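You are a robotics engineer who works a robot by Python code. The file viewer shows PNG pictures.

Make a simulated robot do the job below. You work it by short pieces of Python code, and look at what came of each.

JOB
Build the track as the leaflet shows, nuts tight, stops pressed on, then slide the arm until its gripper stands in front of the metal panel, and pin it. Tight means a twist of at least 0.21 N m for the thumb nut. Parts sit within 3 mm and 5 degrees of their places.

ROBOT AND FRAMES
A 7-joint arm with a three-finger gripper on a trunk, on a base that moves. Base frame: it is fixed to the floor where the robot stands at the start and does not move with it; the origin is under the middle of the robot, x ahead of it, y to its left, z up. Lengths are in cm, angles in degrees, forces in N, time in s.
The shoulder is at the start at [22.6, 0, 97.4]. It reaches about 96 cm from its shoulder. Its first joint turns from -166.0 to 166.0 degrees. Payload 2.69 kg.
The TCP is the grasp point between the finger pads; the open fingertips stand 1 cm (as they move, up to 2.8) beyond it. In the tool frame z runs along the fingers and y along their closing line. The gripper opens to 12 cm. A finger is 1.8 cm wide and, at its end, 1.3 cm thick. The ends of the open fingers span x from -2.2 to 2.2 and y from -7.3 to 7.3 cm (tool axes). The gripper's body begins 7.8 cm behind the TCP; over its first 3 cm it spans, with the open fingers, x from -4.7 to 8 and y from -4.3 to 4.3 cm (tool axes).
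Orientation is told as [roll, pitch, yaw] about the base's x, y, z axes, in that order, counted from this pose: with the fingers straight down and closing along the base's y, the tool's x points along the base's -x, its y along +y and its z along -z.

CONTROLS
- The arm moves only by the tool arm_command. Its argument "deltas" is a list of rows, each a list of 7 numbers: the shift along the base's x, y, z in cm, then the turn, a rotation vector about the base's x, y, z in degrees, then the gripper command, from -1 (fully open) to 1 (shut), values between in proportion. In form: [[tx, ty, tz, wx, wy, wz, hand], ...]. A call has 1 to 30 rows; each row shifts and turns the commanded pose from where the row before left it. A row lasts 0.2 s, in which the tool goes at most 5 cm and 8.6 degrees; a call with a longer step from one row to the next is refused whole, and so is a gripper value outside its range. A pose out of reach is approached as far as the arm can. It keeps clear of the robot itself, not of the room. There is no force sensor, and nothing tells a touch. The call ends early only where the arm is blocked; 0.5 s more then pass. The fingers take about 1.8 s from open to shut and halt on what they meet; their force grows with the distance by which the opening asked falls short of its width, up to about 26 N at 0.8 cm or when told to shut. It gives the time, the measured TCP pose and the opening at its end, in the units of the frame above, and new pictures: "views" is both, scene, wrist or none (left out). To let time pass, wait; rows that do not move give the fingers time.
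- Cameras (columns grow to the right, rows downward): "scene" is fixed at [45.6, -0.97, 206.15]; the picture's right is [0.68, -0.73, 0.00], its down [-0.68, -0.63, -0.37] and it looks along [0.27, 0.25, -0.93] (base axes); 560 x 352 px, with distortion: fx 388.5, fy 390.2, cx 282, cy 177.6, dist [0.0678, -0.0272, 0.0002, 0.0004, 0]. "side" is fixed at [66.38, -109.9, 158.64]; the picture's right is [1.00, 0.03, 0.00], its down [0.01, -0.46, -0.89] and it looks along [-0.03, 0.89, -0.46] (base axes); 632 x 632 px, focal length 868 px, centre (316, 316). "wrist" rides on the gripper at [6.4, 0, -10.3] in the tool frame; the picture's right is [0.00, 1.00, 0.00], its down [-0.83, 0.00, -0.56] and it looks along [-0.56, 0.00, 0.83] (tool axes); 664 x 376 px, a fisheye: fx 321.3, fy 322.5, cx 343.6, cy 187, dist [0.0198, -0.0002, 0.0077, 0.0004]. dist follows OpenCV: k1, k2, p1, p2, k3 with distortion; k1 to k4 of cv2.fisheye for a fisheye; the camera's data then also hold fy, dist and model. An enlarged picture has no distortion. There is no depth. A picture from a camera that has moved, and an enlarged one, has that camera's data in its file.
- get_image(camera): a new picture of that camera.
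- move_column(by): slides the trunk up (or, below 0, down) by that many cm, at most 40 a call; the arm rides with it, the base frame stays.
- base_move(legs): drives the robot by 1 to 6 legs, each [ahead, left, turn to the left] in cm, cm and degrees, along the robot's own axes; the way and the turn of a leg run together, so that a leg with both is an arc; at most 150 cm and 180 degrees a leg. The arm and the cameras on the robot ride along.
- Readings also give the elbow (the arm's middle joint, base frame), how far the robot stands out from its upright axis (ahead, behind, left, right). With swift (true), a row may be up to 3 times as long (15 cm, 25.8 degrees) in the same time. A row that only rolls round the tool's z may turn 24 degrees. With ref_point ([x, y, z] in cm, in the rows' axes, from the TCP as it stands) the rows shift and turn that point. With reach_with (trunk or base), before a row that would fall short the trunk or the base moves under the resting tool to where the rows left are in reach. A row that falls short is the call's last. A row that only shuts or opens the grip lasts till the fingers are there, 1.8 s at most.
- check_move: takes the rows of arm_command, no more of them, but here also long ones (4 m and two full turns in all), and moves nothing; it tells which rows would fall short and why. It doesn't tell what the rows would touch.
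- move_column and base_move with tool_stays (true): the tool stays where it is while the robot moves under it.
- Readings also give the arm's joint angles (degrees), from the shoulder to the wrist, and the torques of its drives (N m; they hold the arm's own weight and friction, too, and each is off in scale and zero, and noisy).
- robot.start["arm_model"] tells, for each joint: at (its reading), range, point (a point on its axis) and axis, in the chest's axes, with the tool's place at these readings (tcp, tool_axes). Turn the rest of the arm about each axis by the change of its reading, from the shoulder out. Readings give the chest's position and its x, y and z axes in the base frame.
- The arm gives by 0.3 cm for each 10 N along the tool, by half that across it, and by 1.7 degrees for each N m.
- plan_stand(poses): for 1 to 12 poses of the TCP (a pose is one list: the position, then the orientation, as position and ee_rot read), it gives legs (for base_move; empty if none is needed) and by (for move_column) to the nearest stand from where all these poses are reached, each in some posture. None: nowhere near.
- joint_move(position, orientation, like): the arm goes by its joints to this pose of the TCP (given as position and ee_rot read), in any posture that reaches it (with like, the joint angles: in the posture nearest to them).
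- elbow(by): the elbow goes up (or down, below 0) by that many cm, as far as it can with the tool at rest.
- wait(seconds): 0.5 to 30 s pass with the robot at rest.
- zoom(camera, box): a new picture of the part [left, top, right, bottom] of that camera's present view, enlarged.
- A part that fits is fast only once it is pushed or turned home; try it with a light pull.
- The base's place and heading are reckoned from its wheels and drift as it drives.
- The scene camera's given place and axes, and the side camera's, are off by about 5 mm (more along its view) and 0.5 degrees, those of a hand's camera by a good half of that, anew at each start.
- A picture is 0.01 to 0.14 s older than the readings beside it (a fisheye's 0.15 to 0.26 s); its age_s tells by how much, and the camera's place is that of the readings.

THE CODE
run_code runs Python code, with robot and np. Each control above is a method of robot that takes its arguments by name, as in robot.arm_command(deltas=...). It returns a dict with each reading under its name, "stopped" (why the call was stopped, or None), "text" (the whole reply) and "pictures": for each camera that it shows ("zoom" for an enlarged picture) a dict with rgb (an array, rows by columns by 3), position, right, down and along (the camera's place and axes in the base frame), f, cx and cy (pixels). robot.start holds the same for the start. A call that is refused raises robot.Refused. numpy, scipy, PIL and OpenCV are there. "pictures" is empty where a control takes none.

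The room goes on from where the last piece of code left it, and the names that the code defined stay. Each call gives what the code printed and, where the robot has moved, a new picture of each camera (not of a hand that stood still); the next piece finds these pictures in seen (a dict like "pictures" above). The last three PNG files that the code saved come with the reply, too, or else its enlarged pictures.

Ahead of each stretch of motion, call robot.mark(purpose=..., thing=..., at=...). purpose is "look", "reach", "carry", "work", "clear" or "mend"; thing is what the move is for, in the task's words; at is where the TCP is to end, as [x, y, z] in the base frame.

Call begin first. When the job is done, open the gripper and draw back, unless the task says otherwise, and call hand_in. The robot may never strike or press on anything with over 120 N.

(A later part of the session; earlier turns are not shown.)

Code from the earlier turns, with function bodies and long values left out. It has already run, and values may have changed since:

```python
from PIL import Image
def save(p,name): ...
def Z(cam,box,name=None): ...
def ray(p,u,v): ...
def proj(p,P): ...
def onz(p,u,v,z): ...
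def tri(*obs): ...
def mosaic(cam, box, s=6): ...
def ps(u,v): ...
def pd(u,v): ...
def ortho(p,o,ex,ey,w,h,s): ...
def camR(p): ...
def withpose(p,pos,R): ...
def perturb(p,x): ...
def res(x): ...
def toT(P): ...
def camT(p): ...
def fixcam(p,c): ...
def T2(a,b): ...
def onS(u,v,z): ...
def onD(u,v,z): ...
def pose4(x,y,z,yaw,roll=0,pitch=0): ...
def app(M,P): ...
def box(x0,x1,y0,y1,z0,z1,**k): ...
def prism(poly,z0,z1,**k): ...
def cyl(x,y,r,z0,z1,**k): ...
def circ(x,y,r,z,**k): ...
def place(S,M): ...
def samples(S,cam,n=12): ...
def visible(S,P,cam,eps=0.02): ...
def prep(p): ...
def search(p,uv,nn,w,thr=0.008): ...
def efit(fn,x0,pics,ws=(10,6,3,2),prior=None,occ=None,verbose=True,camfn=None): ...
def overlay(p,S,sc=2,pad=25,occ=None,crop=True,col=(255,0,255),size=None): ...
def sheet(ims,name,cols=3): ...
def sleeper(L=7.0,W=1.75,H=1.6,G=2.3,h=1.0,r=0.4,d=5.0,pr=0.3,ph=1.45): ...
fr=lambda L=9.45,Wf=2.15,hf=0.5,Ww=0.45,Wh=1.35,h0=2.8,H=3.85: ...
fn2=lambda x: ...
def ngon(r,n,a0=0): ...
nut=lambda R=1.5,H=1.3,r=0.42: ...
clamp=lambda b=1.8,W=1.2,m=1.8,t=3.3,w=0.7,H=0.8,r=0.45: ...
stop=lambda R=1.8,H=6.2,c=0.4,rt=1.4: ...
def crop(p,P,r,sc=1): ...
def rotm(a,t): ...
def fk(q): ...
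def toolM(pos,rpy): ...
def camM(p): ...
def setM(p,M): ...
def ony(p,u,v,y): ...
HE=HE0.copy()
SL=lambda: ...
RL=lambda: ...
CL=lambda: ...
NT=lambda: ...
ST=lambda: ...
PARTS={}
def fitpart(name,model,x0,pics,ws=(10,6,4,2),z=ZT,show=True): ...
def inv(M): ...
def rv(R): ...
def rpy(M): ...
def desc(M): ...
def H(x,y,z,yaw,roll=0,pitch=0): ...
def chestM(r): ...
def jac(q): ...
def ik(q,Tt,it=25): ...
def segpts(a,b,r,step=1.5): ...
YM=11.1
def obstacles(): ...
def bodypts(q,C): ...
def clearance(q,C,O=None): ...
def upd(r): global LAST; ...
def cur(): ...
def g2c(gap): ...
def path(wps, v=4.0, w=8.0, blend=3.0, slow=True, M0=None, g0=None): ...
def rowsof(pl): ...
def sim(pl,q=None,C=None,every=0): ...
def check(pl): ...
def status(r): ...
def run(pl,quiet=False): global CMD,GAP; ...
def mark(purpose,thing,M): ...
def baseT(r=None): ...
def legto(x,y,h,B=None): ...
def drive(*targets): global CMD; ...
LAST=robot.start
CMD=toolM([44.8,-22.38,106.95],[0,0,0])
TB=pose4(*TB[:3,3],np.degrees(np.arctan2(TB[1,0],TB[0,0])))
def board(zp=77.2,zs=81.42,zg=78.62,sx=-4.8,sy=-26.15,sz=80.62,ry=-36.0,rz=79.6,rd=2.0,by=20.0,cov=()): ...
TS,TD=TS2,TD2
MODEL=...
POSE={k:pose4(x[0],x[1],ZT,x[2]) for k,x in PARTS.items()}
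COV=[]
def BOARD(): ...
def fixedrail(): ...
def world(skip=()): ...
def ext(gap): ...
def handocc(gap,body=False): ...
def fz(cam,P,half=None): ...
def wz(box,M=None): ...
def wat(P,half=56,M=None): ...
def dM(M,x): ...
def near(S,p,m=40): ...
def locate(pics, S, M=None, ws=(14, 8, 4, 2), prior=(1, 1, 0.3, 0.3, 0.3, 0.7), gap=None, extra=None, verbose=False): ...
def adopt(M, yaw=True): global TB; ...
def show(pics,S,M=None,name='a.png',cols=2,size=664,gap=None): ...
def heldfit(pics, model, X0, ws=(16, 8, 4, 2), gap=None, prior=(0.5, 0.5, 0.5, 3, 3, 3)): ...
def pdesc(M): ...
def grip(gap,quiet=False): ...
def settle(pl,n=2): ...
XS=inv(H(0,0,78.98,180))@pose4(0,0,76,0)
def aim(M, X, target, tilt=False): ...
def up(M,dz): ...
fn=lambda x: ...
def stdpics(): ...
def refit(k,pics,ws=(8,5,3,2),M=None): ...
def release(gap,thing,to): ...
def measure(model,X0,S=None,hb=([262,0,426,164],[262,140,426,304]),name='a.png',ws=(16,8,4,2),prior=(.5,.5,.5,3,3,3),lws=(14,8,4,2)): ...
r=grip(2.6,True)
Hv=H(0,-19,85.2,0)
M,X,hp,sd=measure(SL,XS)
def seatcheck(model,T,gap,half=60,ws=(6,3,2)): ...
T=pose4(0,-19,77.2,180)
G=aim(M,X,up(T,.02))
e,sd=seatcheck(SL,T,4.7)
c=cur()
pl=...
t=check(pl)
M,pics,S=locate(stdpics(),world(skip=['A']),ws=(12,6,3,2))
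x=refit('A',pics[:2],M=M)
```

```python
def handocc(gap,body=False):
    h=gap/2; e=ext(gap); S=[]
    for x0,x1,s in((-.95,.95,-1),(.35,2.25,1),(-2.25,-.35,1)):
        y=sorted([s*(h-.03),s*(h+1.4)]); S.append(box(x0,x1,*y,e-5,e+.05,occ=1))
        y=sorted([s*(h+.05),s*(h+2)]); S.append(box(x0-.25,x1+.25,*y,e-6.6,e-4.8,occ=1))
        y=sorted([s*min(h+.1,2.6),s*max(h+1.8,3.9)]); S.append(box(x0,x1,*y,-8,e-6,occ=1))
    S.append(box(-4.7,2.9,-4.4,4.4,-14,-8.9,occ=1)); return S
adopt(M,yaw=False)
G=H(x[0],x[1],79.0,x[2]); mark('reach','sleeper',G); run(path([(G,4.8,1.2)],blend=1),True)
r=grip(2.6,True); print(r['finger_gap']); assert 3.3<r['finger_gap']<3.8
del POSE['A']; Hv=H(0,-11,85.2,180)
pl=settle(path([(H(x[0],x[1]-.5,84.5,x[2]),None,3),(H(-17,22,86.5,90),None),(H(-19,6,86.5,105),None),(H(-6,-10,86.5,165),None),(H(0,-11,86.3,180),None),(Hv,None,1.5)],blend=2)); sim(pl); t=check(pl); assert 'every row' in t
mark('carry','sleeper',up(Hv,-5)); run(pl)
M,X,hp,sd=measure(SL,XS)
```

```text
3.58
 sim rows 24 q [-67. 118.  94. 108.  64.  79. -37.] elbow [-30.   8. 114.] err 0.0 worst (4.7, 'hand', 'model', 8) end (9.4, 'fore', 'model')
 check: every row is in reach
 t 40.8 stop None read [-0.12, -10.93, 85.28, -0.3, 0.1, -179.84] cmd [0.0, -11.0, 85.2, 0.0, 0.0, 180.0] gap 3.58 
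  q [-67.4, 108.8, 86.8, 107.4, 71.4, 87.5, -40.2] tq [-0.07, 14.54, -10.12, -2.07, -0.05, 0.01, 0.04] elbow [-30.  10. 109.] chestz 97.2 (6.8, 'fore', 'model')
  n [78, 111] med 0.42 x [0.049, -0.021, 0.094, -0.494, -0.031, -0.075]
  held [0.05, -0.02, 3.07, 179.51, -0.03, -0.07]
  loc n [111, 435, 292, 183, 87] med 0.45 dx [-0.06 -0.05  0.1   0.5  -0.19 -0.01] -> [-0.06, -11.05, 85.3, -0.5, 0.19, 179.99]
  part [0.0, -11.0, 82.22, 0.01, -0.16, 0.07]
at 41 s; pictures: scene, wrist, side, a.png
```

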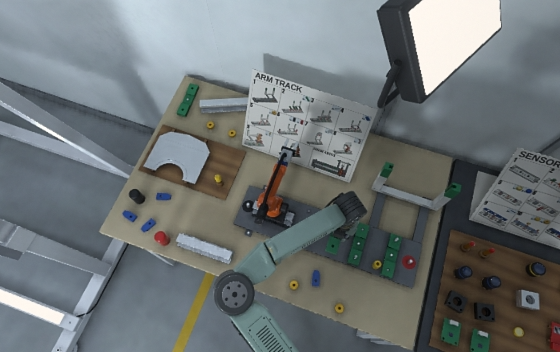

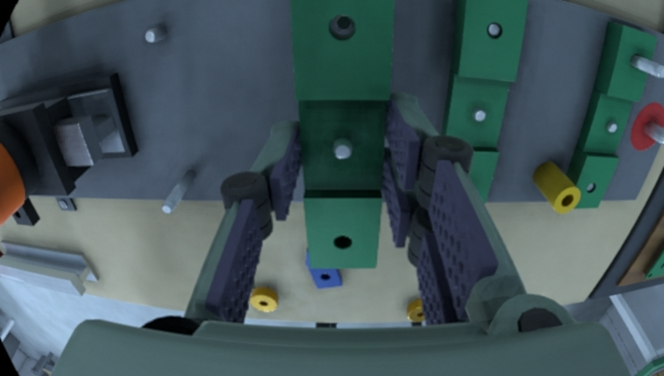

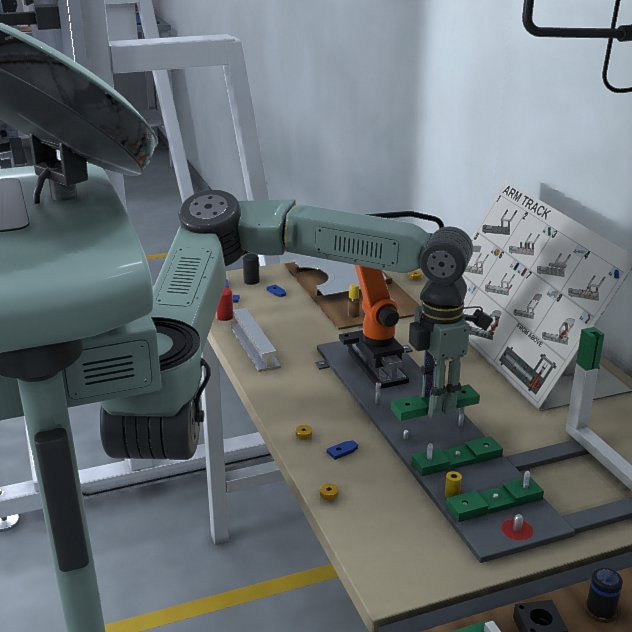

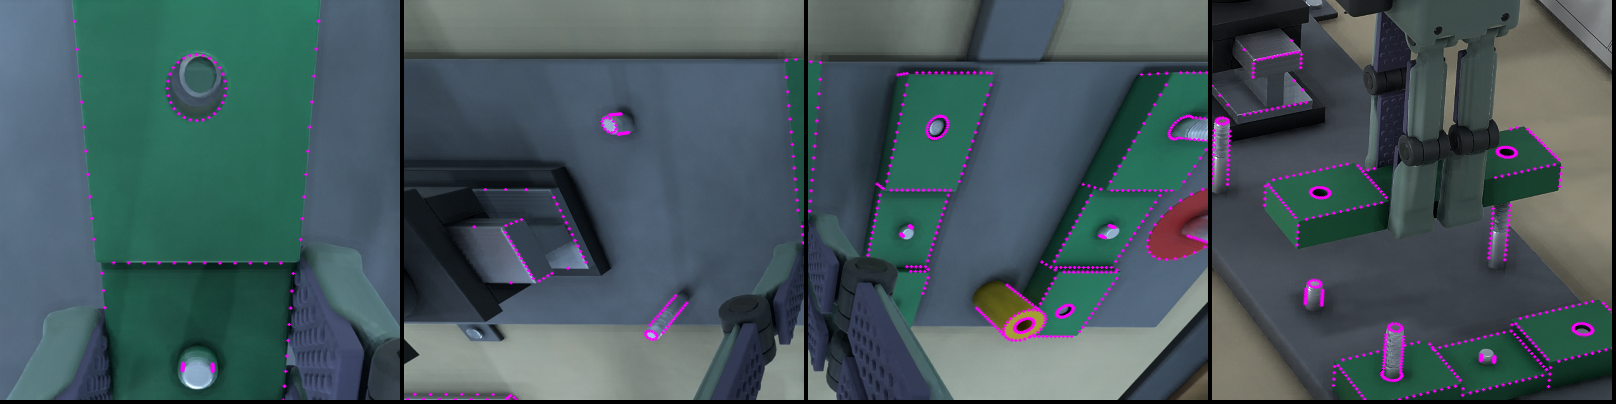

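```python
adopt(M,yaw=False); T=pose4(0,-11,77.2,0)
G=aim(M,X,up(T,.02)); mark('carry','sleeper',G)
run(settle(path([(up(G,4.5),None,.35),(G,None,.7)],blend=1),1))
e,sd=seatcheck(SL,T,3.6); assert abs(e[1])<.3 and abs(e[3])<1
release(4.7,'sleeper',up(G,5)); POSE['A']=T; COV.append(1)
def obstacles():
    y=YM; O={}
    O['model']=np.concatenate([segpts([0,y,84],[0,y,89.8],2.9,1),segpts([0,y-3.6,89.8],[0,y,89.8],1.9,.7),segpts([0,y,89.8],[-3.6,y,101.9],2.3,1),segpts([-7.6,y,103],[-3.6,y,101.9],1.9,.7),segpts([-3.6,y,101.9],[12,y,100],2.3,1),segpts([12,y,100],[17.5,y,98.8],2.5,1),
      segpts([-6.7,y,104.5],[-3.5,y,107.1],.6,.7),segpts([-3.5,y,107.1],[5,y,106.6],.6,.7),segpts([5,y,106.6],[10.4,y,104.8],.6,.7),segpts([10.4,y,104.8],[11.6,y,102],.6,.7)])
    O['leaflet']=np.concatenate([segpts([21.5,yy,76.3],[36.6,yy,102.5],.3) for yy in np.linspace(-10.5,31.5,22)])
    O['posts']=np.concatenate([segpts([21.5,yy,78],[21.5,yy,95],1.7,1) for yy in(-19.4,-39.8)])
    O['rack']=np.concatenate([segpts([xx,88,70],[xx,88,135],3,3) for xx in np.arange(-44,16,5)])
    O['wall']=np.concatenate([segpts([45,yy,76],[45,yy,125],2,3) for yy in np.arange(25,75,3)])
    return O
def simdrive(q,*targets,B=None,zc=None):
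    B=baseT() if B is None else B; a=np.array([B[0,3],B[1,3],np.degrees(np.arctan2(B[1,0],B[0,0]))]); O=obstacles(); w=(99,); zc=zc or (TB@chestM(LAST))[2,3]
    for t in targets:
        for s in np.linspace(0,1,16):
            b=a+s*(np.array(t)-a); C=pose4(b[0],b[1],zc,b[2])@pose4(12.5,0,0,0); c=clearance(q,C,O)
            if c[0]<w[0]: w=(*c,b.round(0))
        a=np.array(t,float)
    print(' drive worst',w,'hand',desc(C@fk(q)[0])); return C
c=cur(); xD=PARTS['D']; mark('reach','sleeper',[xD[0],xD[1],79])
pl=path([(up(c,6),4.8,3),(H(-17.5,-25,89,180),4.8)],blend=2); q=sim(pl); check(pl)
C=simdrive(q,(-68.6,26,0),(-57.2,42,0))
pl2=path([(H(8,46,90,182),4.8),(H(xD[0],xD[1],85,183),4.8),(H(xD[0],xD[1],79,183),4.8)],M0=C@fk(q)[0]); sim(pl2,q,C)
```

```text
t 43.1 stop None read [-0.05, -10.92, 80.21, -0.3, -0.1, -179.94] cmd [-0.06, -11.05, 80.29, 0.0, 0.0, 179.93] gap 3.58 
  q [-66.8, 105.6, 91.6, 109.1, 75.8, 83.7, -41.3] tq [-0.3, 14.93, -10.25, -0.77, -0.01, -0.17, -0.08] elbow [-30.  10. 107.] chestz 97.2 (5.1, 'fore', 'model')
  n [132] med 0.36 x [-0.011, 0.05, 0.199, 0.094, 0.163]
 sim rows 9 q [-70. 118.  69. 137.  57.  83. -70.] elbow [-32.   8. 115.] err 0.0 worst (5.5, 'fore', 'model', 0) end (18.0, 'fore', 'model')
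 check: every row is in reach
 drive worst (0.6, 'hand', 'model', array([-69.,  17.,   0.])) hand [-6.07, 37.37, 89.0, 0.0, -0.0, 179.94]
 sim rows 15 q [-36.  98.  98.  44.  78.  90. -11.] elbow [ -4.  60. 102.] err 0.01 worst (2.0, 'hand', 'wall', 13) end (2.2, 'hand', 'wall')
at 44 s; pictures: scene, wrist, side, 220_zoom.png
```

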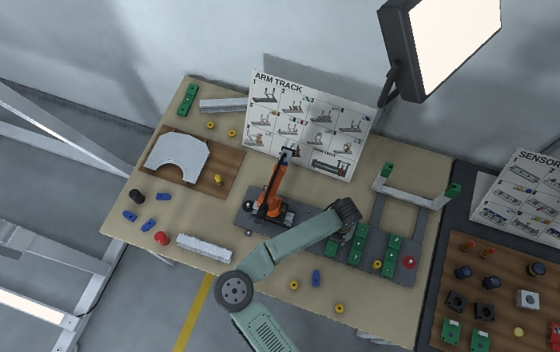

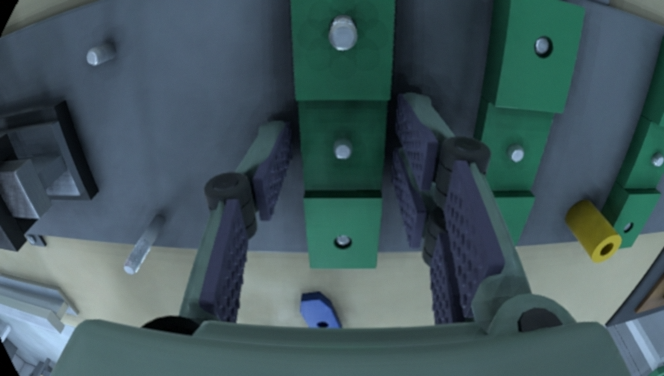

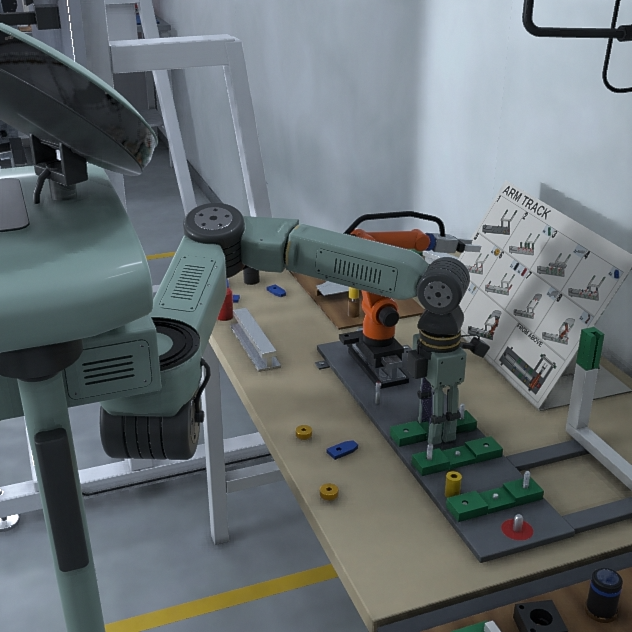

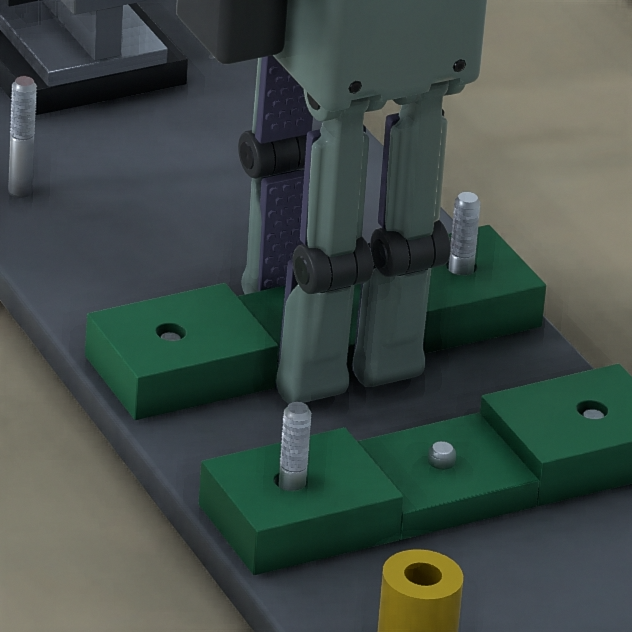

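```python
pl=path([(up(c,6),4.8,3),(H(-19,-29,87.5,125),4.8)],blend=2); q=sim(pl); t=check(pl); assert 'every row' in t
run(pl)
C=simdrive(LAST['joint angles'],(-68.6,28,0),(-57.2,42,0))
```

```text
sim rows 10 q [-59. 110.  69. 139.  61.  87. -28.] elbow [-26.   6. 111.] err 0.0 worst (5.6, 'fore', 'model', 0) end (11.6, 'elbow', 'model')
 check: every row is in reach
 t 46.4 stop None read [-19.2, -28.93, 87.47, -0.1, 0.0, 125.06] cmd [-19.0, -29.0, 87.5, 0.0, 0.0, 125.0] gap 4.77 
  q [-59.1, 110.0, 69.4, 139.8, 61.8, 87.3, -28.6] tq [-0.39, 9.46, -7.13, -3.07, 0.06, -0.1, -0.04] elbow [-26.   6. 111.] chestz 97.37 (11.6, 'elbow', 'model')
 drive worst (4.4, 'hand', 'model', array([-69.,  25.,   0.])) hand [-7.63, 33.52, 87.5, -0.09, 0.0, 124.91]
at 46 s; pictures: scene, wrist, side
```

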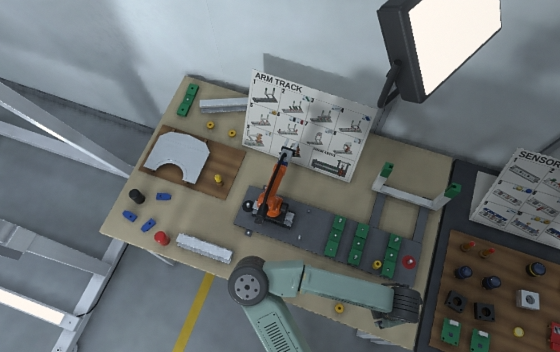

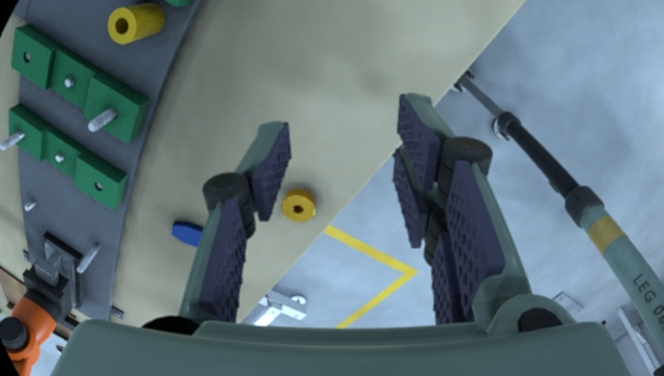

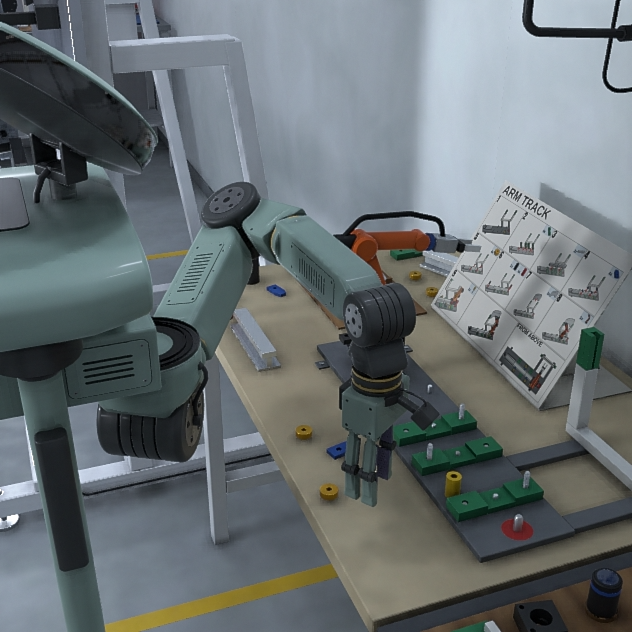

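```python
panel_poly=None
r=drive((-68.6,28,0),(-57.4,42,0))
def PINH(): return [cyl(4.55,33.06,1.19,76.45,80.0,e='tv')]
PN_=lambda: [cyl(0,0,1.0,0,2.19,e='vtb'),circ(0,0,.69,2.56)]
MODEL['pin']=PN_
fn=lambda x: place(PN_(),pose4(x[0],x[1],x[2],0))+[cyl(x[0],x[1],1.19,76.45,x[3],e='tv')]
x=efit(fn,[4.55,33.06,80.82,80.0],[TS,TD],ws=(4,3,2)); POSE['pin']=pose4(*x[:3],0); xp=x
MODEL['holder']=lambda:[cyl(xp[0],xp[1],1.19,76.45,xp[3],e='tv')]; POSE['holder']=np.eye(4)
M,pics,S=locate(stdpics(),world(),ws=(30,18,10,5,3,2),prior=(2,2,.3,.3,.3,1.5)); show(pics,world(),M,size=400,cols=3)
```

```text
base [-57.59  42.32] -0.74 None
 t 52.1 stop None read [-8.2, 33.33, 87.43, 0.2, 0.0, 124.66] cmd [-8.2, 33.33, 87.43, 0.2, 0.0, 124.66] gap 4.77 
  q [-59.2, 109.9, 69.4, 139.7, 61.7, 87.3, -28.6] tq [0.82, 10.19, -6.72, -3.18, 0.08, -0.06, -0.05] elbow [-15.  69. 111.] chestz 97.38 (9.0, 'elbow', 'rack')
  n [131, 134] med 0.27 x [4.524, 33.053, 80.833, 80.017]
  loc n [2, 242, 129, 56, 30, 41] med 0.4 dx [ 0.66  0.69 -0.03  0.02 -0.05  0.33] -> [-7.54, 34.01, 87.4, 0.15, 0.01, 124.99]
at 52 s; pictures: scene, wrist, side, a.png
```

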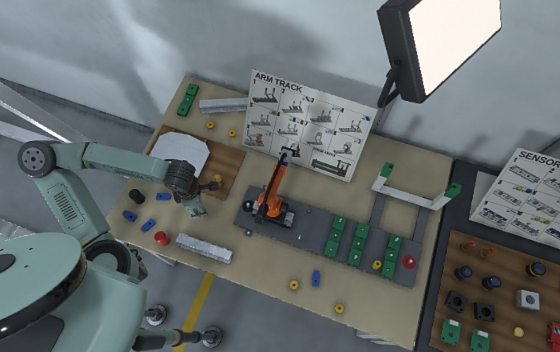

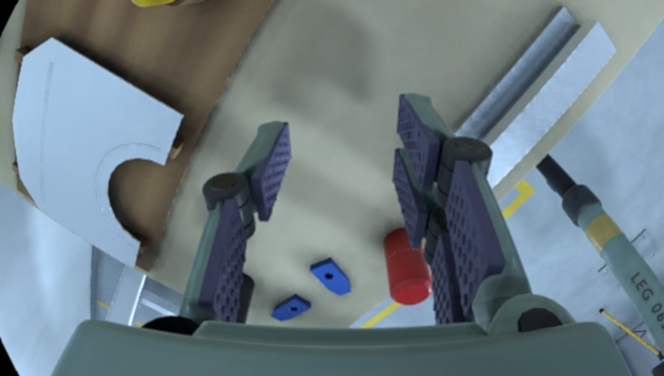

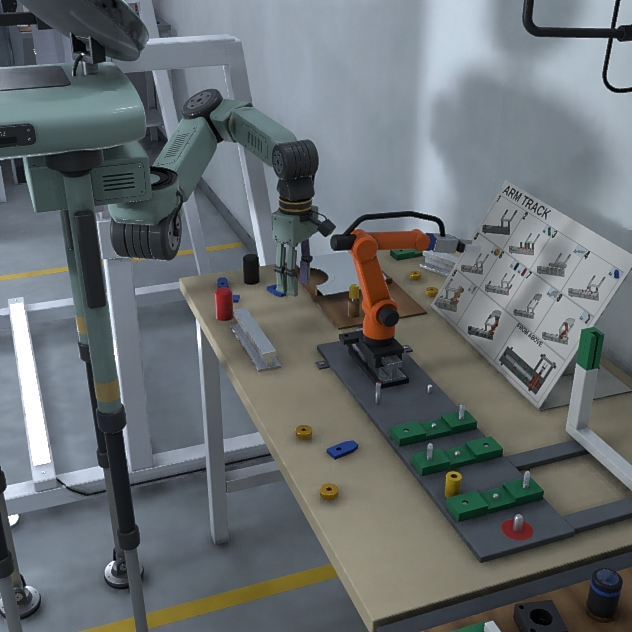

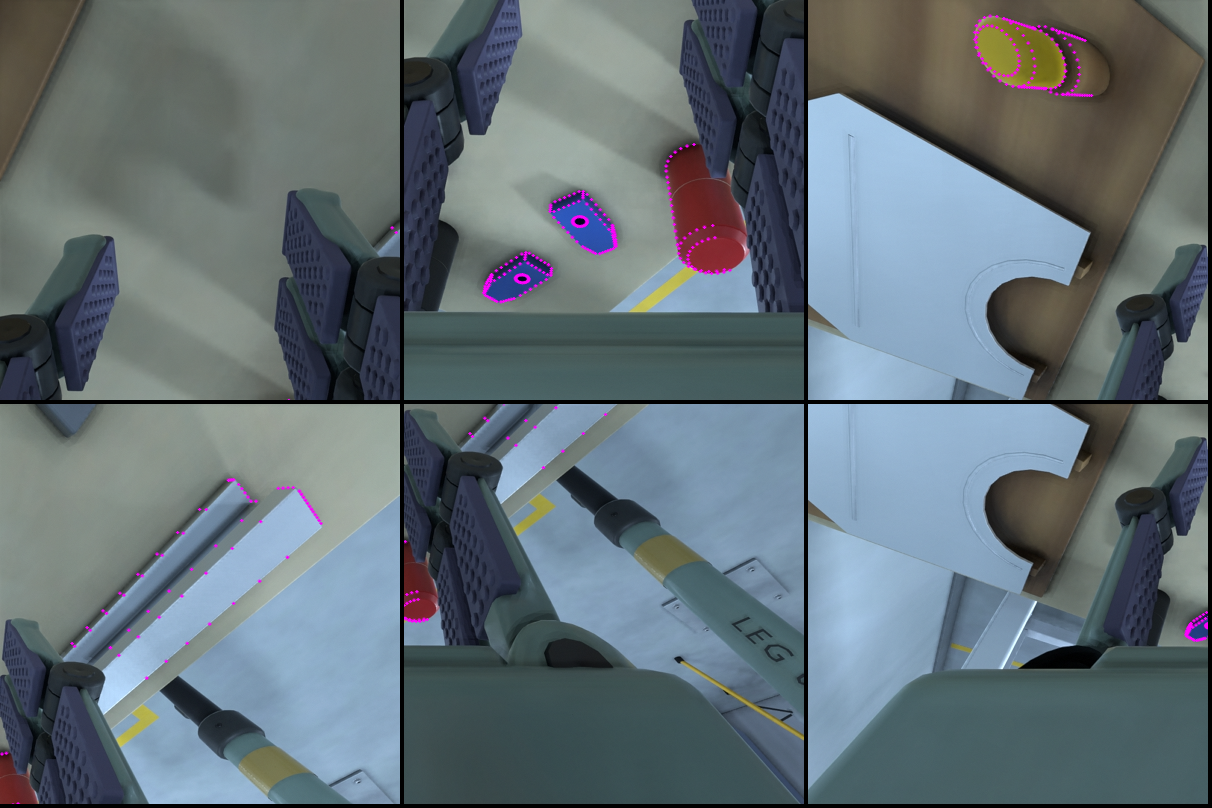

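```python
def drive(*targets):
    global CMD
    B=baseT(); legs=[]
    for t in targets: legs.append(legto(*t,B=B)); B=pose4(t[0],t[1],B[2,3],t[2])
    r=upd(robot.base_move(legs=legs)); R=toolM(r['position'],r['ee_rot'])
    D=R[:3,:3]@CMD[:3,:3].T; a=np.degrees(np.arctan2(D[1,0],D[0,0])); N=pose4(0,0,0,a)@CMD; N[:2,3]=R[:2,3]; CMD=N; B=baseT()
    print(' base',B[:2,3].round(2),round(np.degrees(np.arctan2(B[1,0],B[0,0])),2),r['stopped']); status(r); return r
e=rpy(CMD); CMD=toolM(CMD[:3,3],[0,0,e[2]]); adopt(M)
wp=[wat([9,51,78],110,M)]
def panel(x=(13,16.1,6.9,17,15.75,6.35,4.62,5.2),th=0.2):
    hs,h1,y1,hp,h2,y2,ah,aw=x; R=(aw**2+ah**2)/(2*ah); a0=np.arcsin(aw/R); a=np.linspace(-a0,a0,15)
    arch=np.stack([ah-R+R*np.cos(a),R*np.sin(a)],1)
    S=[prism([[0,-10],[hs,-10],[h2,-y2],[hp,0],[h1,y1],[hs,10],[0,10]]+arch[::-1].tolist(),-th,0,e='t',n=5)]
    S[0]['noocc']=1; return S
_vis=visible
def visible(S,P,cam,eps=0.02): return _vis([s for s in S if not s.get('noocc')],P,cam,eps)
fn=lambda x: place(panel(x[4:]),pose4(*x[:4]))
xq=efit(fn,[1.1,51.05,78.1,0,13,16.1,6.9,17,15.75,6.35,4.62,5.2],[TS,TD]+wp,ws=(8,5,3,2),occ=place(handocc(4.8),M))
sheet([overlay(p,fn(xq),size=600) for p in [TS]+wp],'b.png',2)
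MODEL['panel']=lambda: panel(xq[4:]); POSE['panel']=pose4(*xq[:4])
x=PARTS['D']
pl=settle(path([(H(6,44,88.5,150),4.8),(H(x[0]-3,x[1]-1,85.5,180),4.8),(H(x[0],x[1],81.8,x[2]+180),4.8,2)],blend=2)); sim(pl); t=check(pl); assert 'every row' in t; run(pl)
M,pics,S=locate(stdpics(),world(skip=['D']),ws=(12,6,3,2)); x=refit('D',pics[:2],M=M)
show(pics[:4],world(),M,size=400,cols=4)
```

```text
n [96, 63, 107] med 0.52 x [1.051, 51.122, 78.045, -0.092, 13.092, 16.151, 7.197, 17.121, 16.142, 6.943, 4.602, 5.331]
 sim rows 17 q [-36. 100.  97.  44.  79.  92. -11.] elbow [ -4.  60. 103.] err 0.01 worst (2.2, 'hand', 'wall', 14) end (2.2, 'hand', 'wall')
 check: every row is in reach
 t 55.7 stop None read [32.42, 58.66, 81.79, 0.3, 0.0, -177.11] cmd [32.46, 58.54, 81.8, 0.0, 0.0, -176.98] gap 4.77 
  q [-35.5, 99.8, 96.9, 43.9, 78.1, 92.1, -11.1] tq [-0.17, 22.47, -6.28, -0.59, 0.09, -0.09, -0.02] elbow [ -4.  60. 104.] chestz 97.34 (2.1, 'hand', 'wall')
  loc n [1, 4, 0, 126, 103, 0] med 0.58 dx [ 0.09 -0.18  0.09 -0.1  -0.04 -0.46] -> [32.55, 58.36, 81.89, 0.1, 0.04, -177.44]
D  n [177, 92] med 0.45 x [32.532, 58.481, 2.635]
    moved [ 0.08 -0.06 -0.38]
at 56 s; pictures: scene, wrist, side, b.png, a.png
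```

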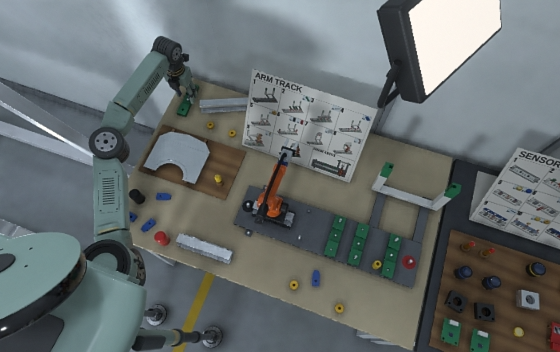

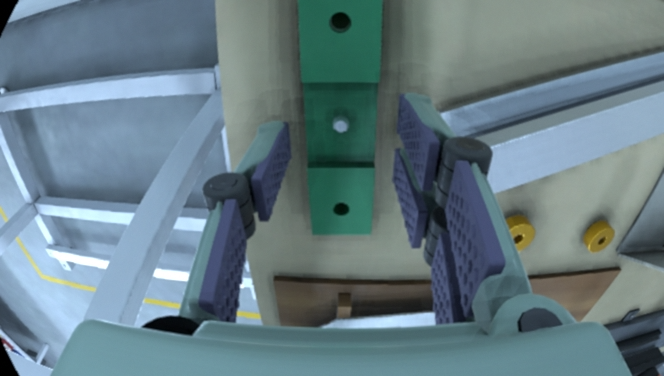

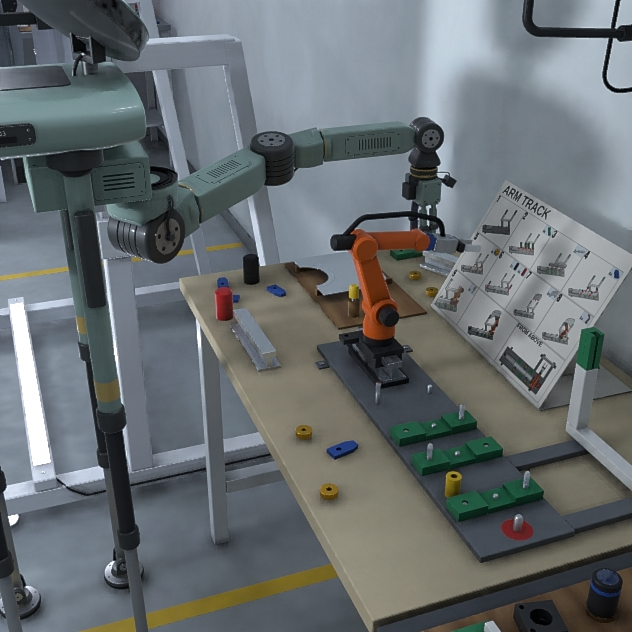

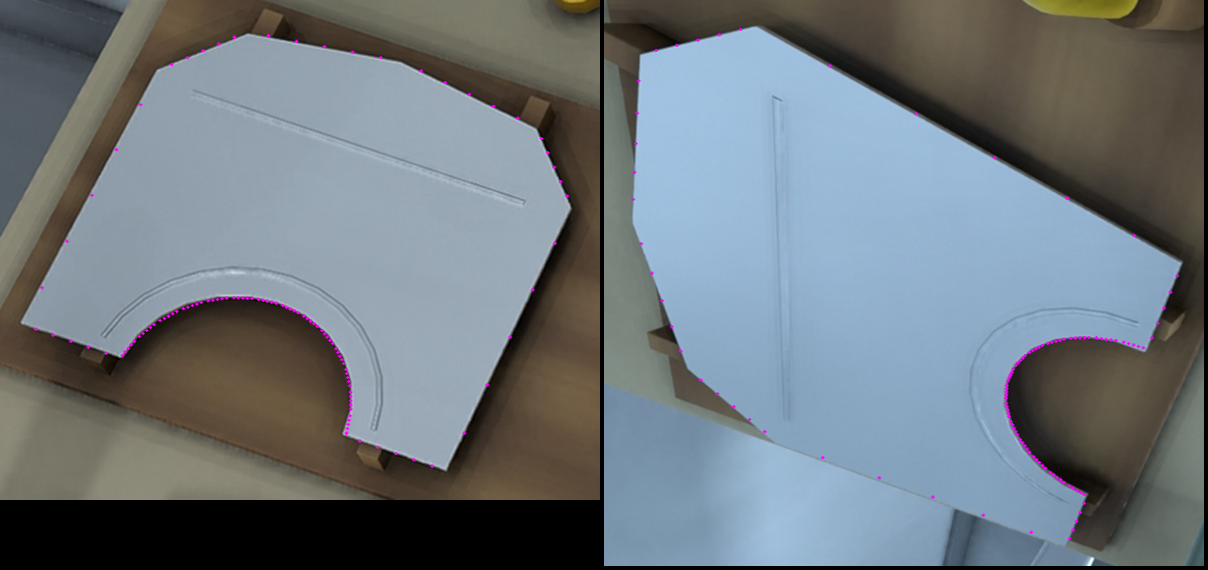

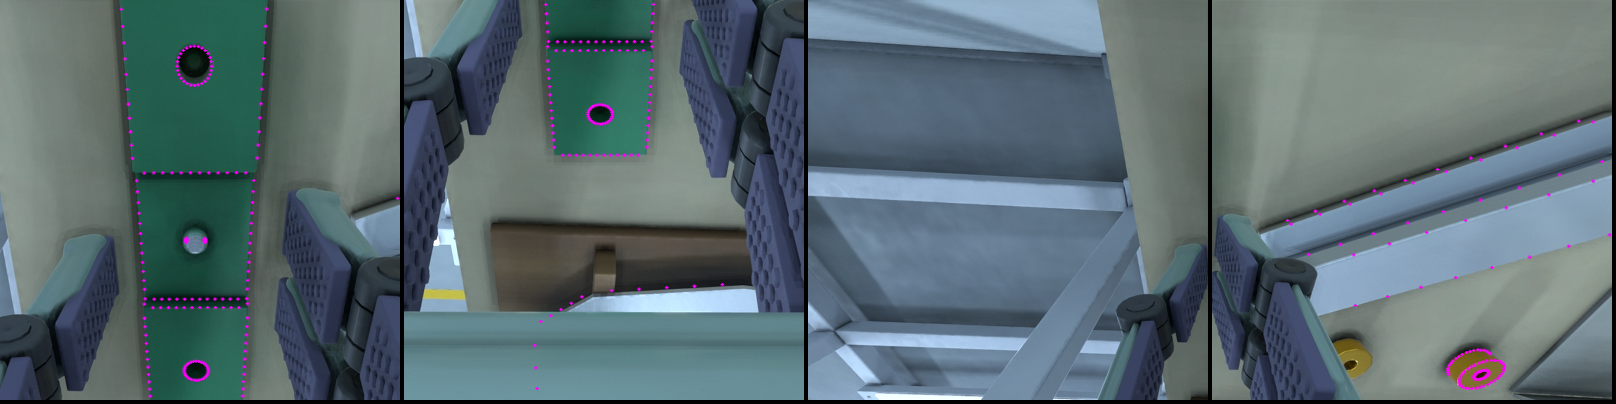

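```python
adopt(M,yaw=False)
G=H(x[0],x[1],79.0,x[2]+180); mark('reach','sleeper',G); run(path([(G,4.8,1.2)],blend=1),True)
r=grip(2.6,True); print(r['finger_gap']); assert 3.3<r['finger_gap']<3.8
del POSE['D']; mark('carry','sleeper',[0,0,80.3])
def travel(z=87.5,yaw=125,dy=-9):
    B=baseT(); return H(B[0,3]+49.6,B[1,3]+dy,z,yaw)
pl=path([(H(x[0]-.5,x[1],84.5,x[2]+180),None,3),(H(8,47,88,155),None),(travel(88),None)],blend=2); sim(pl); t=check(pl); assert 'every row' in t; run(pl)
C=simdrive(LAST['joint angles'],(-68.8,28,0),(-68.8,-31,0))
pl=path([(H(-8,-14,87,160),None),(H(0,-2,86.3,180),None),(H(0,0,85.2,180),None),(H(0,0,80.3,180),None)],M0=C@fk(LAST['joint angles'])[0]); sim(pl,None,C)
hp=[wz([262,0,426,164]),wz([262,140,426,304])]; X=heldfit(hp,SL,XS); print(pdesc(X))
```

```text
3.61
 sim rows 15 q [-58. 112.  69. 139.  61.  86. -29.] elbow [-14.  69. 112.] err 0.0 worst (2.1, 'hand', 'wall', 0) end (9.0, 'elbow', 'rack')
 check: every row is in reach
 t 61.4 stop None read [-7.46, 33.36, 88.03, -0.1, 0.0, 124.89] cmd [-7.5, 33.25, 88.0, 0.0, 0.0, 125.0] gap 3.61 
  q [-56.8, 107.5, 68.5, 139.4, 62.6, 90.0, -30.8] tq [-0.28, 9.76, -7.15, -3.39, -0.09, -0.01, 0.06] elbow [-13.  69. 110.] chestz 97.57 (8.7, 'elbow', 'rack')
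 drive worst (4.4, 'hand', 'model', array([-69.,  24.,   0.])) hand [-19.27, -40.06, 87.99, -0.08, -0.01, 124.86]
 sim rows 15 q [-79.  96.  87.  90.  84.  93. -11.] elbow [-36.   3. 102.] err 0.0 worst (1.4, 'hand', 'model', 13) end (1.5, 'hand', 'model')
  n [95, 125] med 0.35 x [0.072, -0.026, 0.069, -0.202, -0.134, -0.061]
[0.07, -0.03, 3.05, 179.8, -0.13, -0.06]
at 61 s; pictures: scene, wrist, side, 249_zoom.png, 250_zoom.png
```

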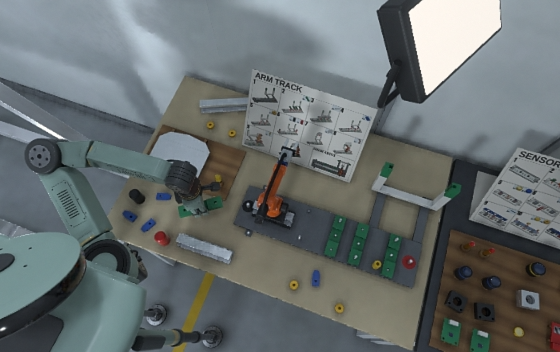

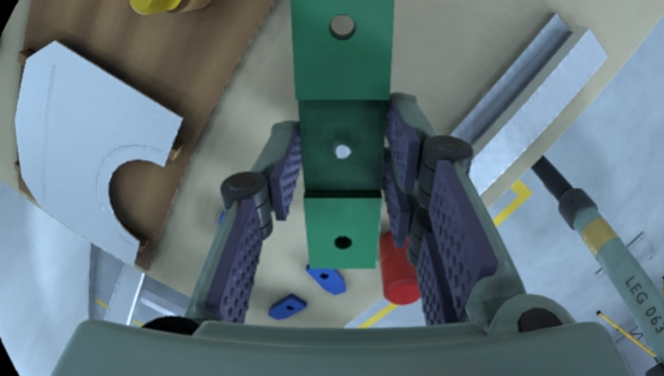

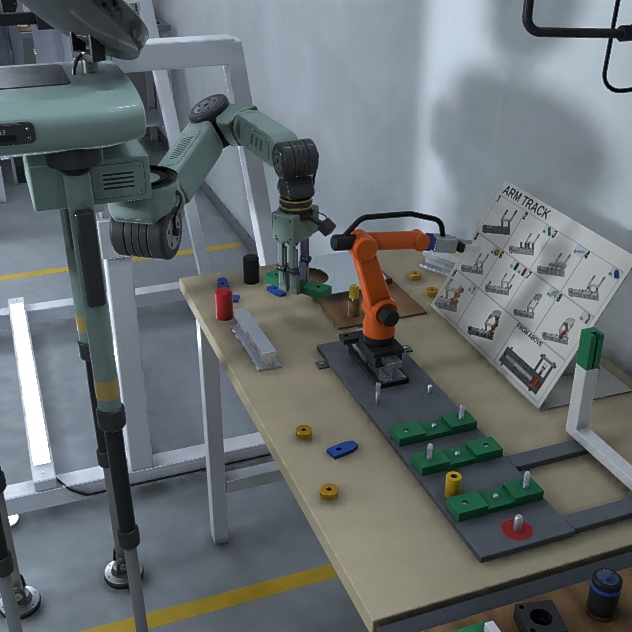

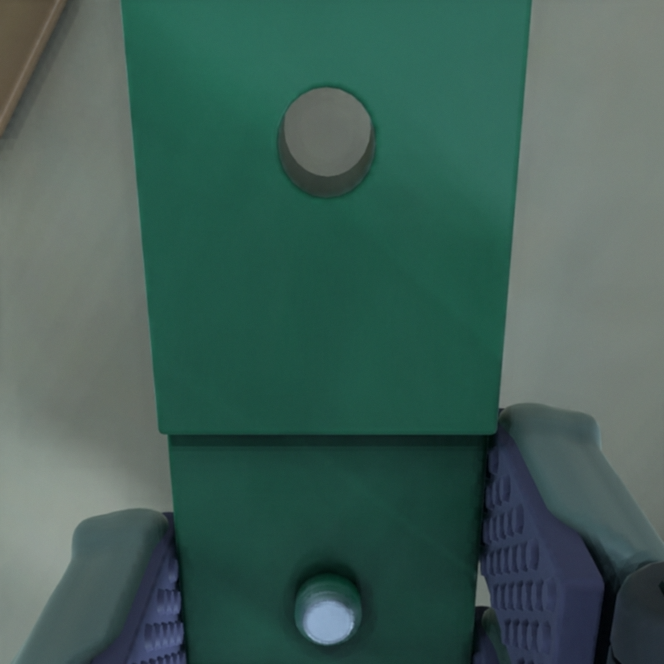

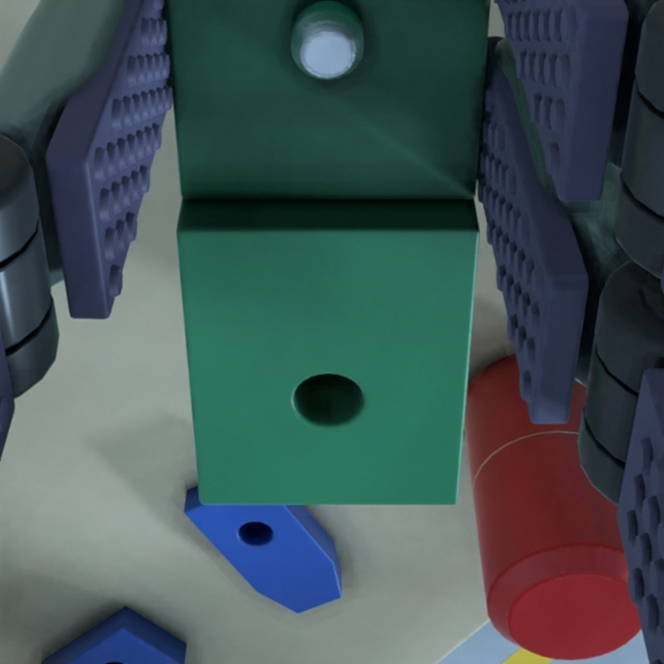

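```python
r=drive((-68.8,28,0),(-68.8,-31,0))
def reloc(X=None,model=None,name='c.png'):
    ex=place(model(),X) if model else None
    M,pics,S=locate(stdpics(),world(),ws=(40,25,14,8,4,2),prior=(2,2,.2,.2,.2,1.5),extra=ex)
    occ=place(handocc(LAST['finger_gap'])+(ex or []),M); sheet([overlay(p,S,crop=False,size=270,occ=occ) for p in pics],name,6); return M
M=reloc(X,SL)
```

```text
base [-68.99 -30.86] 0.29 None
 t 67.8 stop None read [-19.08, -39.73, 87.94, 0.0, 0.0, 125.09] cmd [-19.08, -39.73, 88.0, 0.0, 0.0, 125.09] gap 3.61 
  q [-56.9, 107.4, 68.5, 139.4, 62.6, 90.0, -30.7] tq [-0.2, 9.64, -7.3, -2.69, 0.06, -0.08, 0.03] elbow [-25.  -4. 110.] chestz 97.59 (14.8, 'elbow', 'model')
  loc n [0, 0, 682, 0, 0, 653] med 0.42 dx [-0.14 -0.19 -0.11  0.13 -0.16  0.02] -> [-19.22, -39.91, 87.89, -0.21, -0.01, 125.11]
at 68 s; pictures: scene, wrist, side, c.png
```

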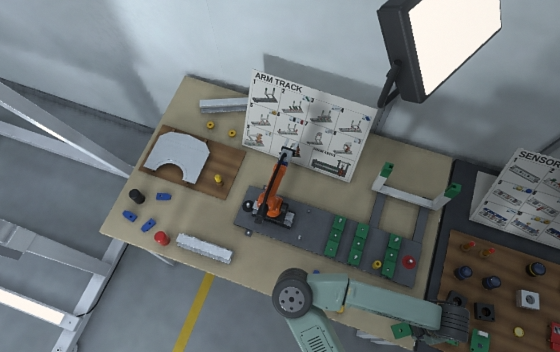

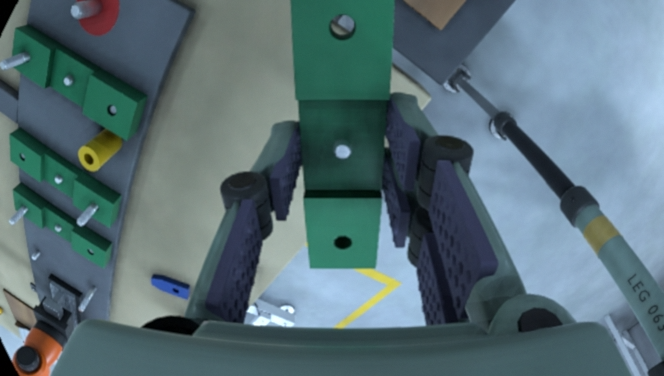

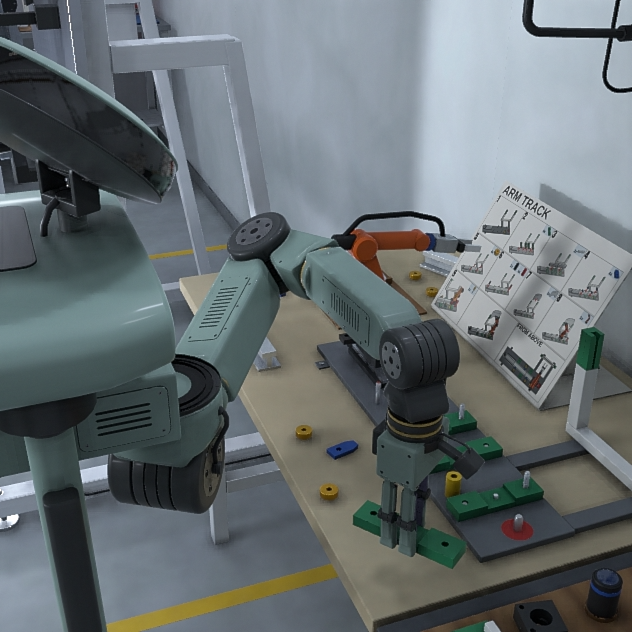

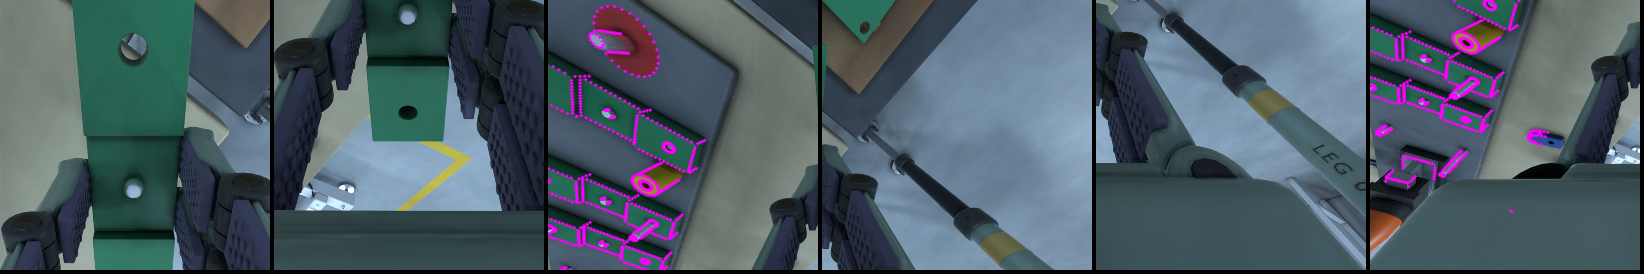

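```python
adopt(M); Hv=H(0,0,85.2,180)
pl=settle(path([(H(-6,-16,87,165),None),(H(0,-3,86.3,180),None),(H(0,0,85.9,180),None,2),(Hv,None,1.2)],blend=2)); sim(pl); t=check(pl); assert 'every row' in t
run(pl); M,X,hp,sd=measure(SL,X)
save(fz('side',[0,4,92],90),'b.png')
```

```text
sim rows 16 q [-78. 100.  84.  88.  80.  96. -10.] elbow [-36.   3. 104.] err 0.0 worst (3.1, 'hand', 'model', 13) end (3.1, 'hand', 'model')
 check: every row is in reach
 t 71.1 stop None read [0.12, -0.03, 85.23, 0.0, 0.1, 179.81] cmd [0.0, -0.0, 85.2, 0.0, 0.0, 180.0] gap 3.61 
  q [-78.5, 100.7, 85.0, 87.8, 79.5, 95.2, -10.1] tq [0.95, 17.42, -10.23, -0.37, 0.03, -0.09, -0.03] elbow [-36.   3. 104.] chestz 97.59 (3.0, 'hand', 'model')
  n [81, 106] med 0.52 x [0.007, -0.001, -0.005, -0.076, 0.209, 0.007]
  held [0.08, -0.03, 3.04, 179.72, 0.07, -0.05]
  loc n [20, 465, 334, 17, 95] med 0.55 dx [-0.06  0.18  0.04  0.11 -0.13  0.01] -> [-0.06, 0.18, 85.24, -0.11, 0.13, -179.99]
  part [0.03, 0.22, 82.2, -0.16, -0.2, 0.07]
at 71 s; pictures: scene, wrist, side, a.png, b.png
```

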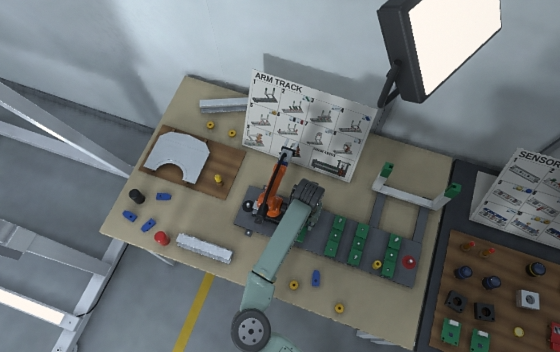

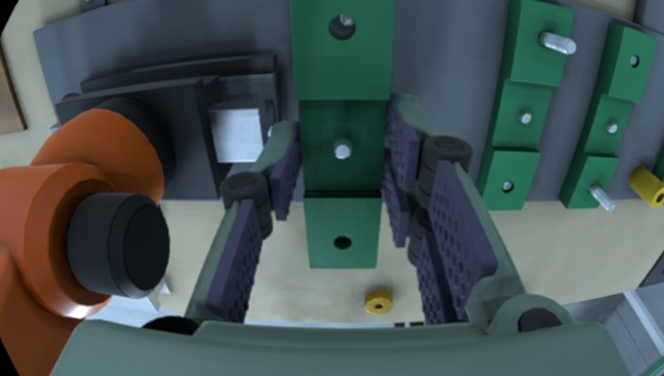

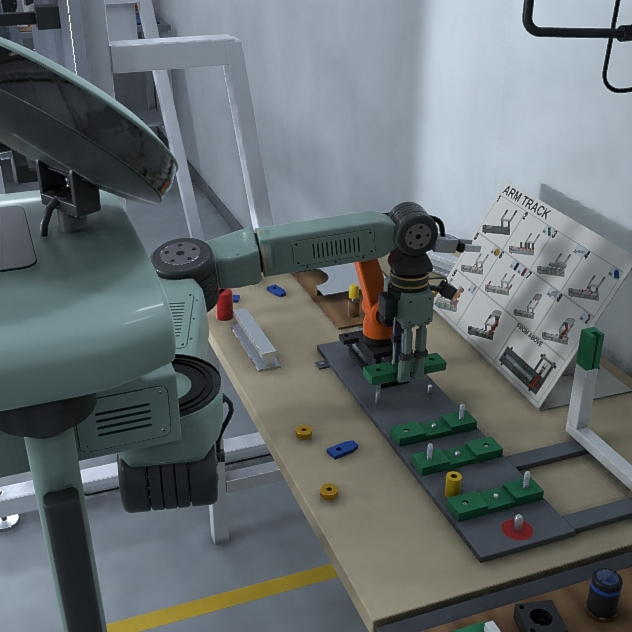

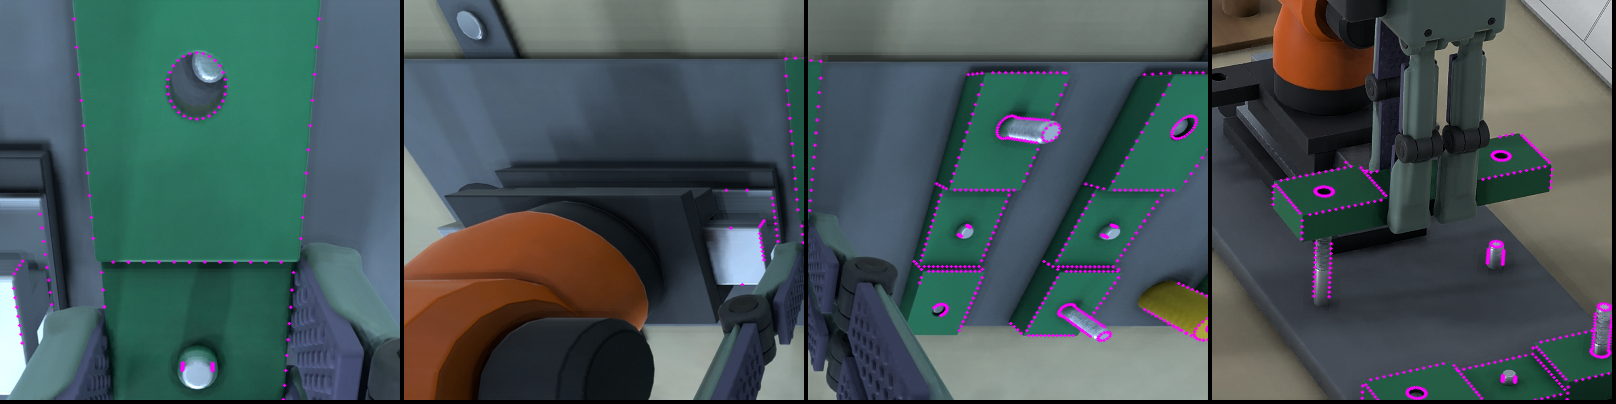

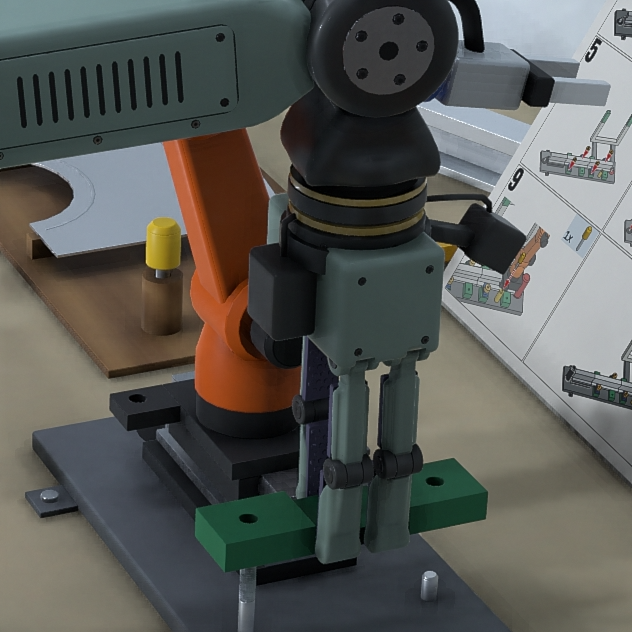

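```python
adopt(M,yaw=False); T=pose4(0,0,77.2,0)
G=aim(M,X,up(T,.02)); mark('carry','sleeper',G)
run(settle(path([(up(G,4.6),None,.25),(G,None,.7)],blend=1),1))
e,sd=seatcheck(SL,T,3.6); Image.fromarray(overlay(sd,place(SL(),T),crop=False,size=400)).save('b.png'); assert abs(e[1])<.3 and abs(e[3])<1
release(4.3,'sleeper',up(G,5)); POSE['D']=T; COV.append(0)
x=PARTS['rail1']; c=cur(); mark('reach','rail',[x[0],x[1],80.6])
pl=settle(path([(H(0,-.3,85.8,180),4.3,2.5),(H(-10,-3,86.5,150),4.3),(H(-19.5,6,86.5,110),4.3),(H(x[0],x[1]-3,85,x[2]),4.3),(H(x[0],x[1],83.4,x[2]),4.3,2)],blend=2)); sim(pl); t=check(pl); assert 'every row' in t; run(pl)
M,pics,S=locate(stdpics(),world(skip=['rail1']),ws=(12,6,3,2)); x=refit('rail1',pics[:2],M=M)
show(pics[:4],world(),M,size=400,cols=4)
```

```text
t 73.4 stop None read [0.11, -0.12, 80.19, 0.0, 0.0, 179.81] cmd [-0.09, -0.03, 80.26, 0.0, 0.0, 179.93] gap 3.61 
  q [-78.8, 96.5, 87.7, 90.0, 83.5, 92.1, -11.3] tq [1.27, 17.82, -9.73, 0.2, -0.08, -0.11, -0.05] elbow [-36.   3. 102.] chestz 97.6 (1.4, 'hand', 'model')
  n [132] med 0.27 x [-0.028, 0.049, -0.182, 0.209, 0.423]
 sim rows 21 q [-94.  94.  81.  59.  92. 100. 125.] elbow [-45.   5. 101.] err 0.0 worst (1.5, 'hand', 'model', 0) end (13.1, 'hand', 'model')
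 check: every row is in reach
 t 78.3 stop None read [-18.27, 28.46, 83.39, -0.0, 0.3, 90.41] cmd [-18.31, 28.54, 83.4, 0.0, 0.0, 90.35] gap 4.22 
  q [-93.9, 96.6, 85.5, 58.2, 86.5, 97.5, 125.1] tq [-0.41, 22.07, -8.06, 0.33, 0.1, -0.09, -0.03] elbow [-45.   5. 102.] chestz 97.54 (13.1, 'hand', 'model')
  loc n [0, 108, 70, 0, 0, 120] med 0.43 dx [-0.06 -0.12 -0.04 -0.31 -0.08  0.42] -> [-18.37, 28.41, 83.36, -0.08, 0.31, 90.77]
rail1  n [40, 39] med 0.41 x [-18.209, 28.443, 90.755]
    moved [ 0.1  -0.09  0.41]
at 78 s; pictures: scene, wrist, side, b.png, a.png
```

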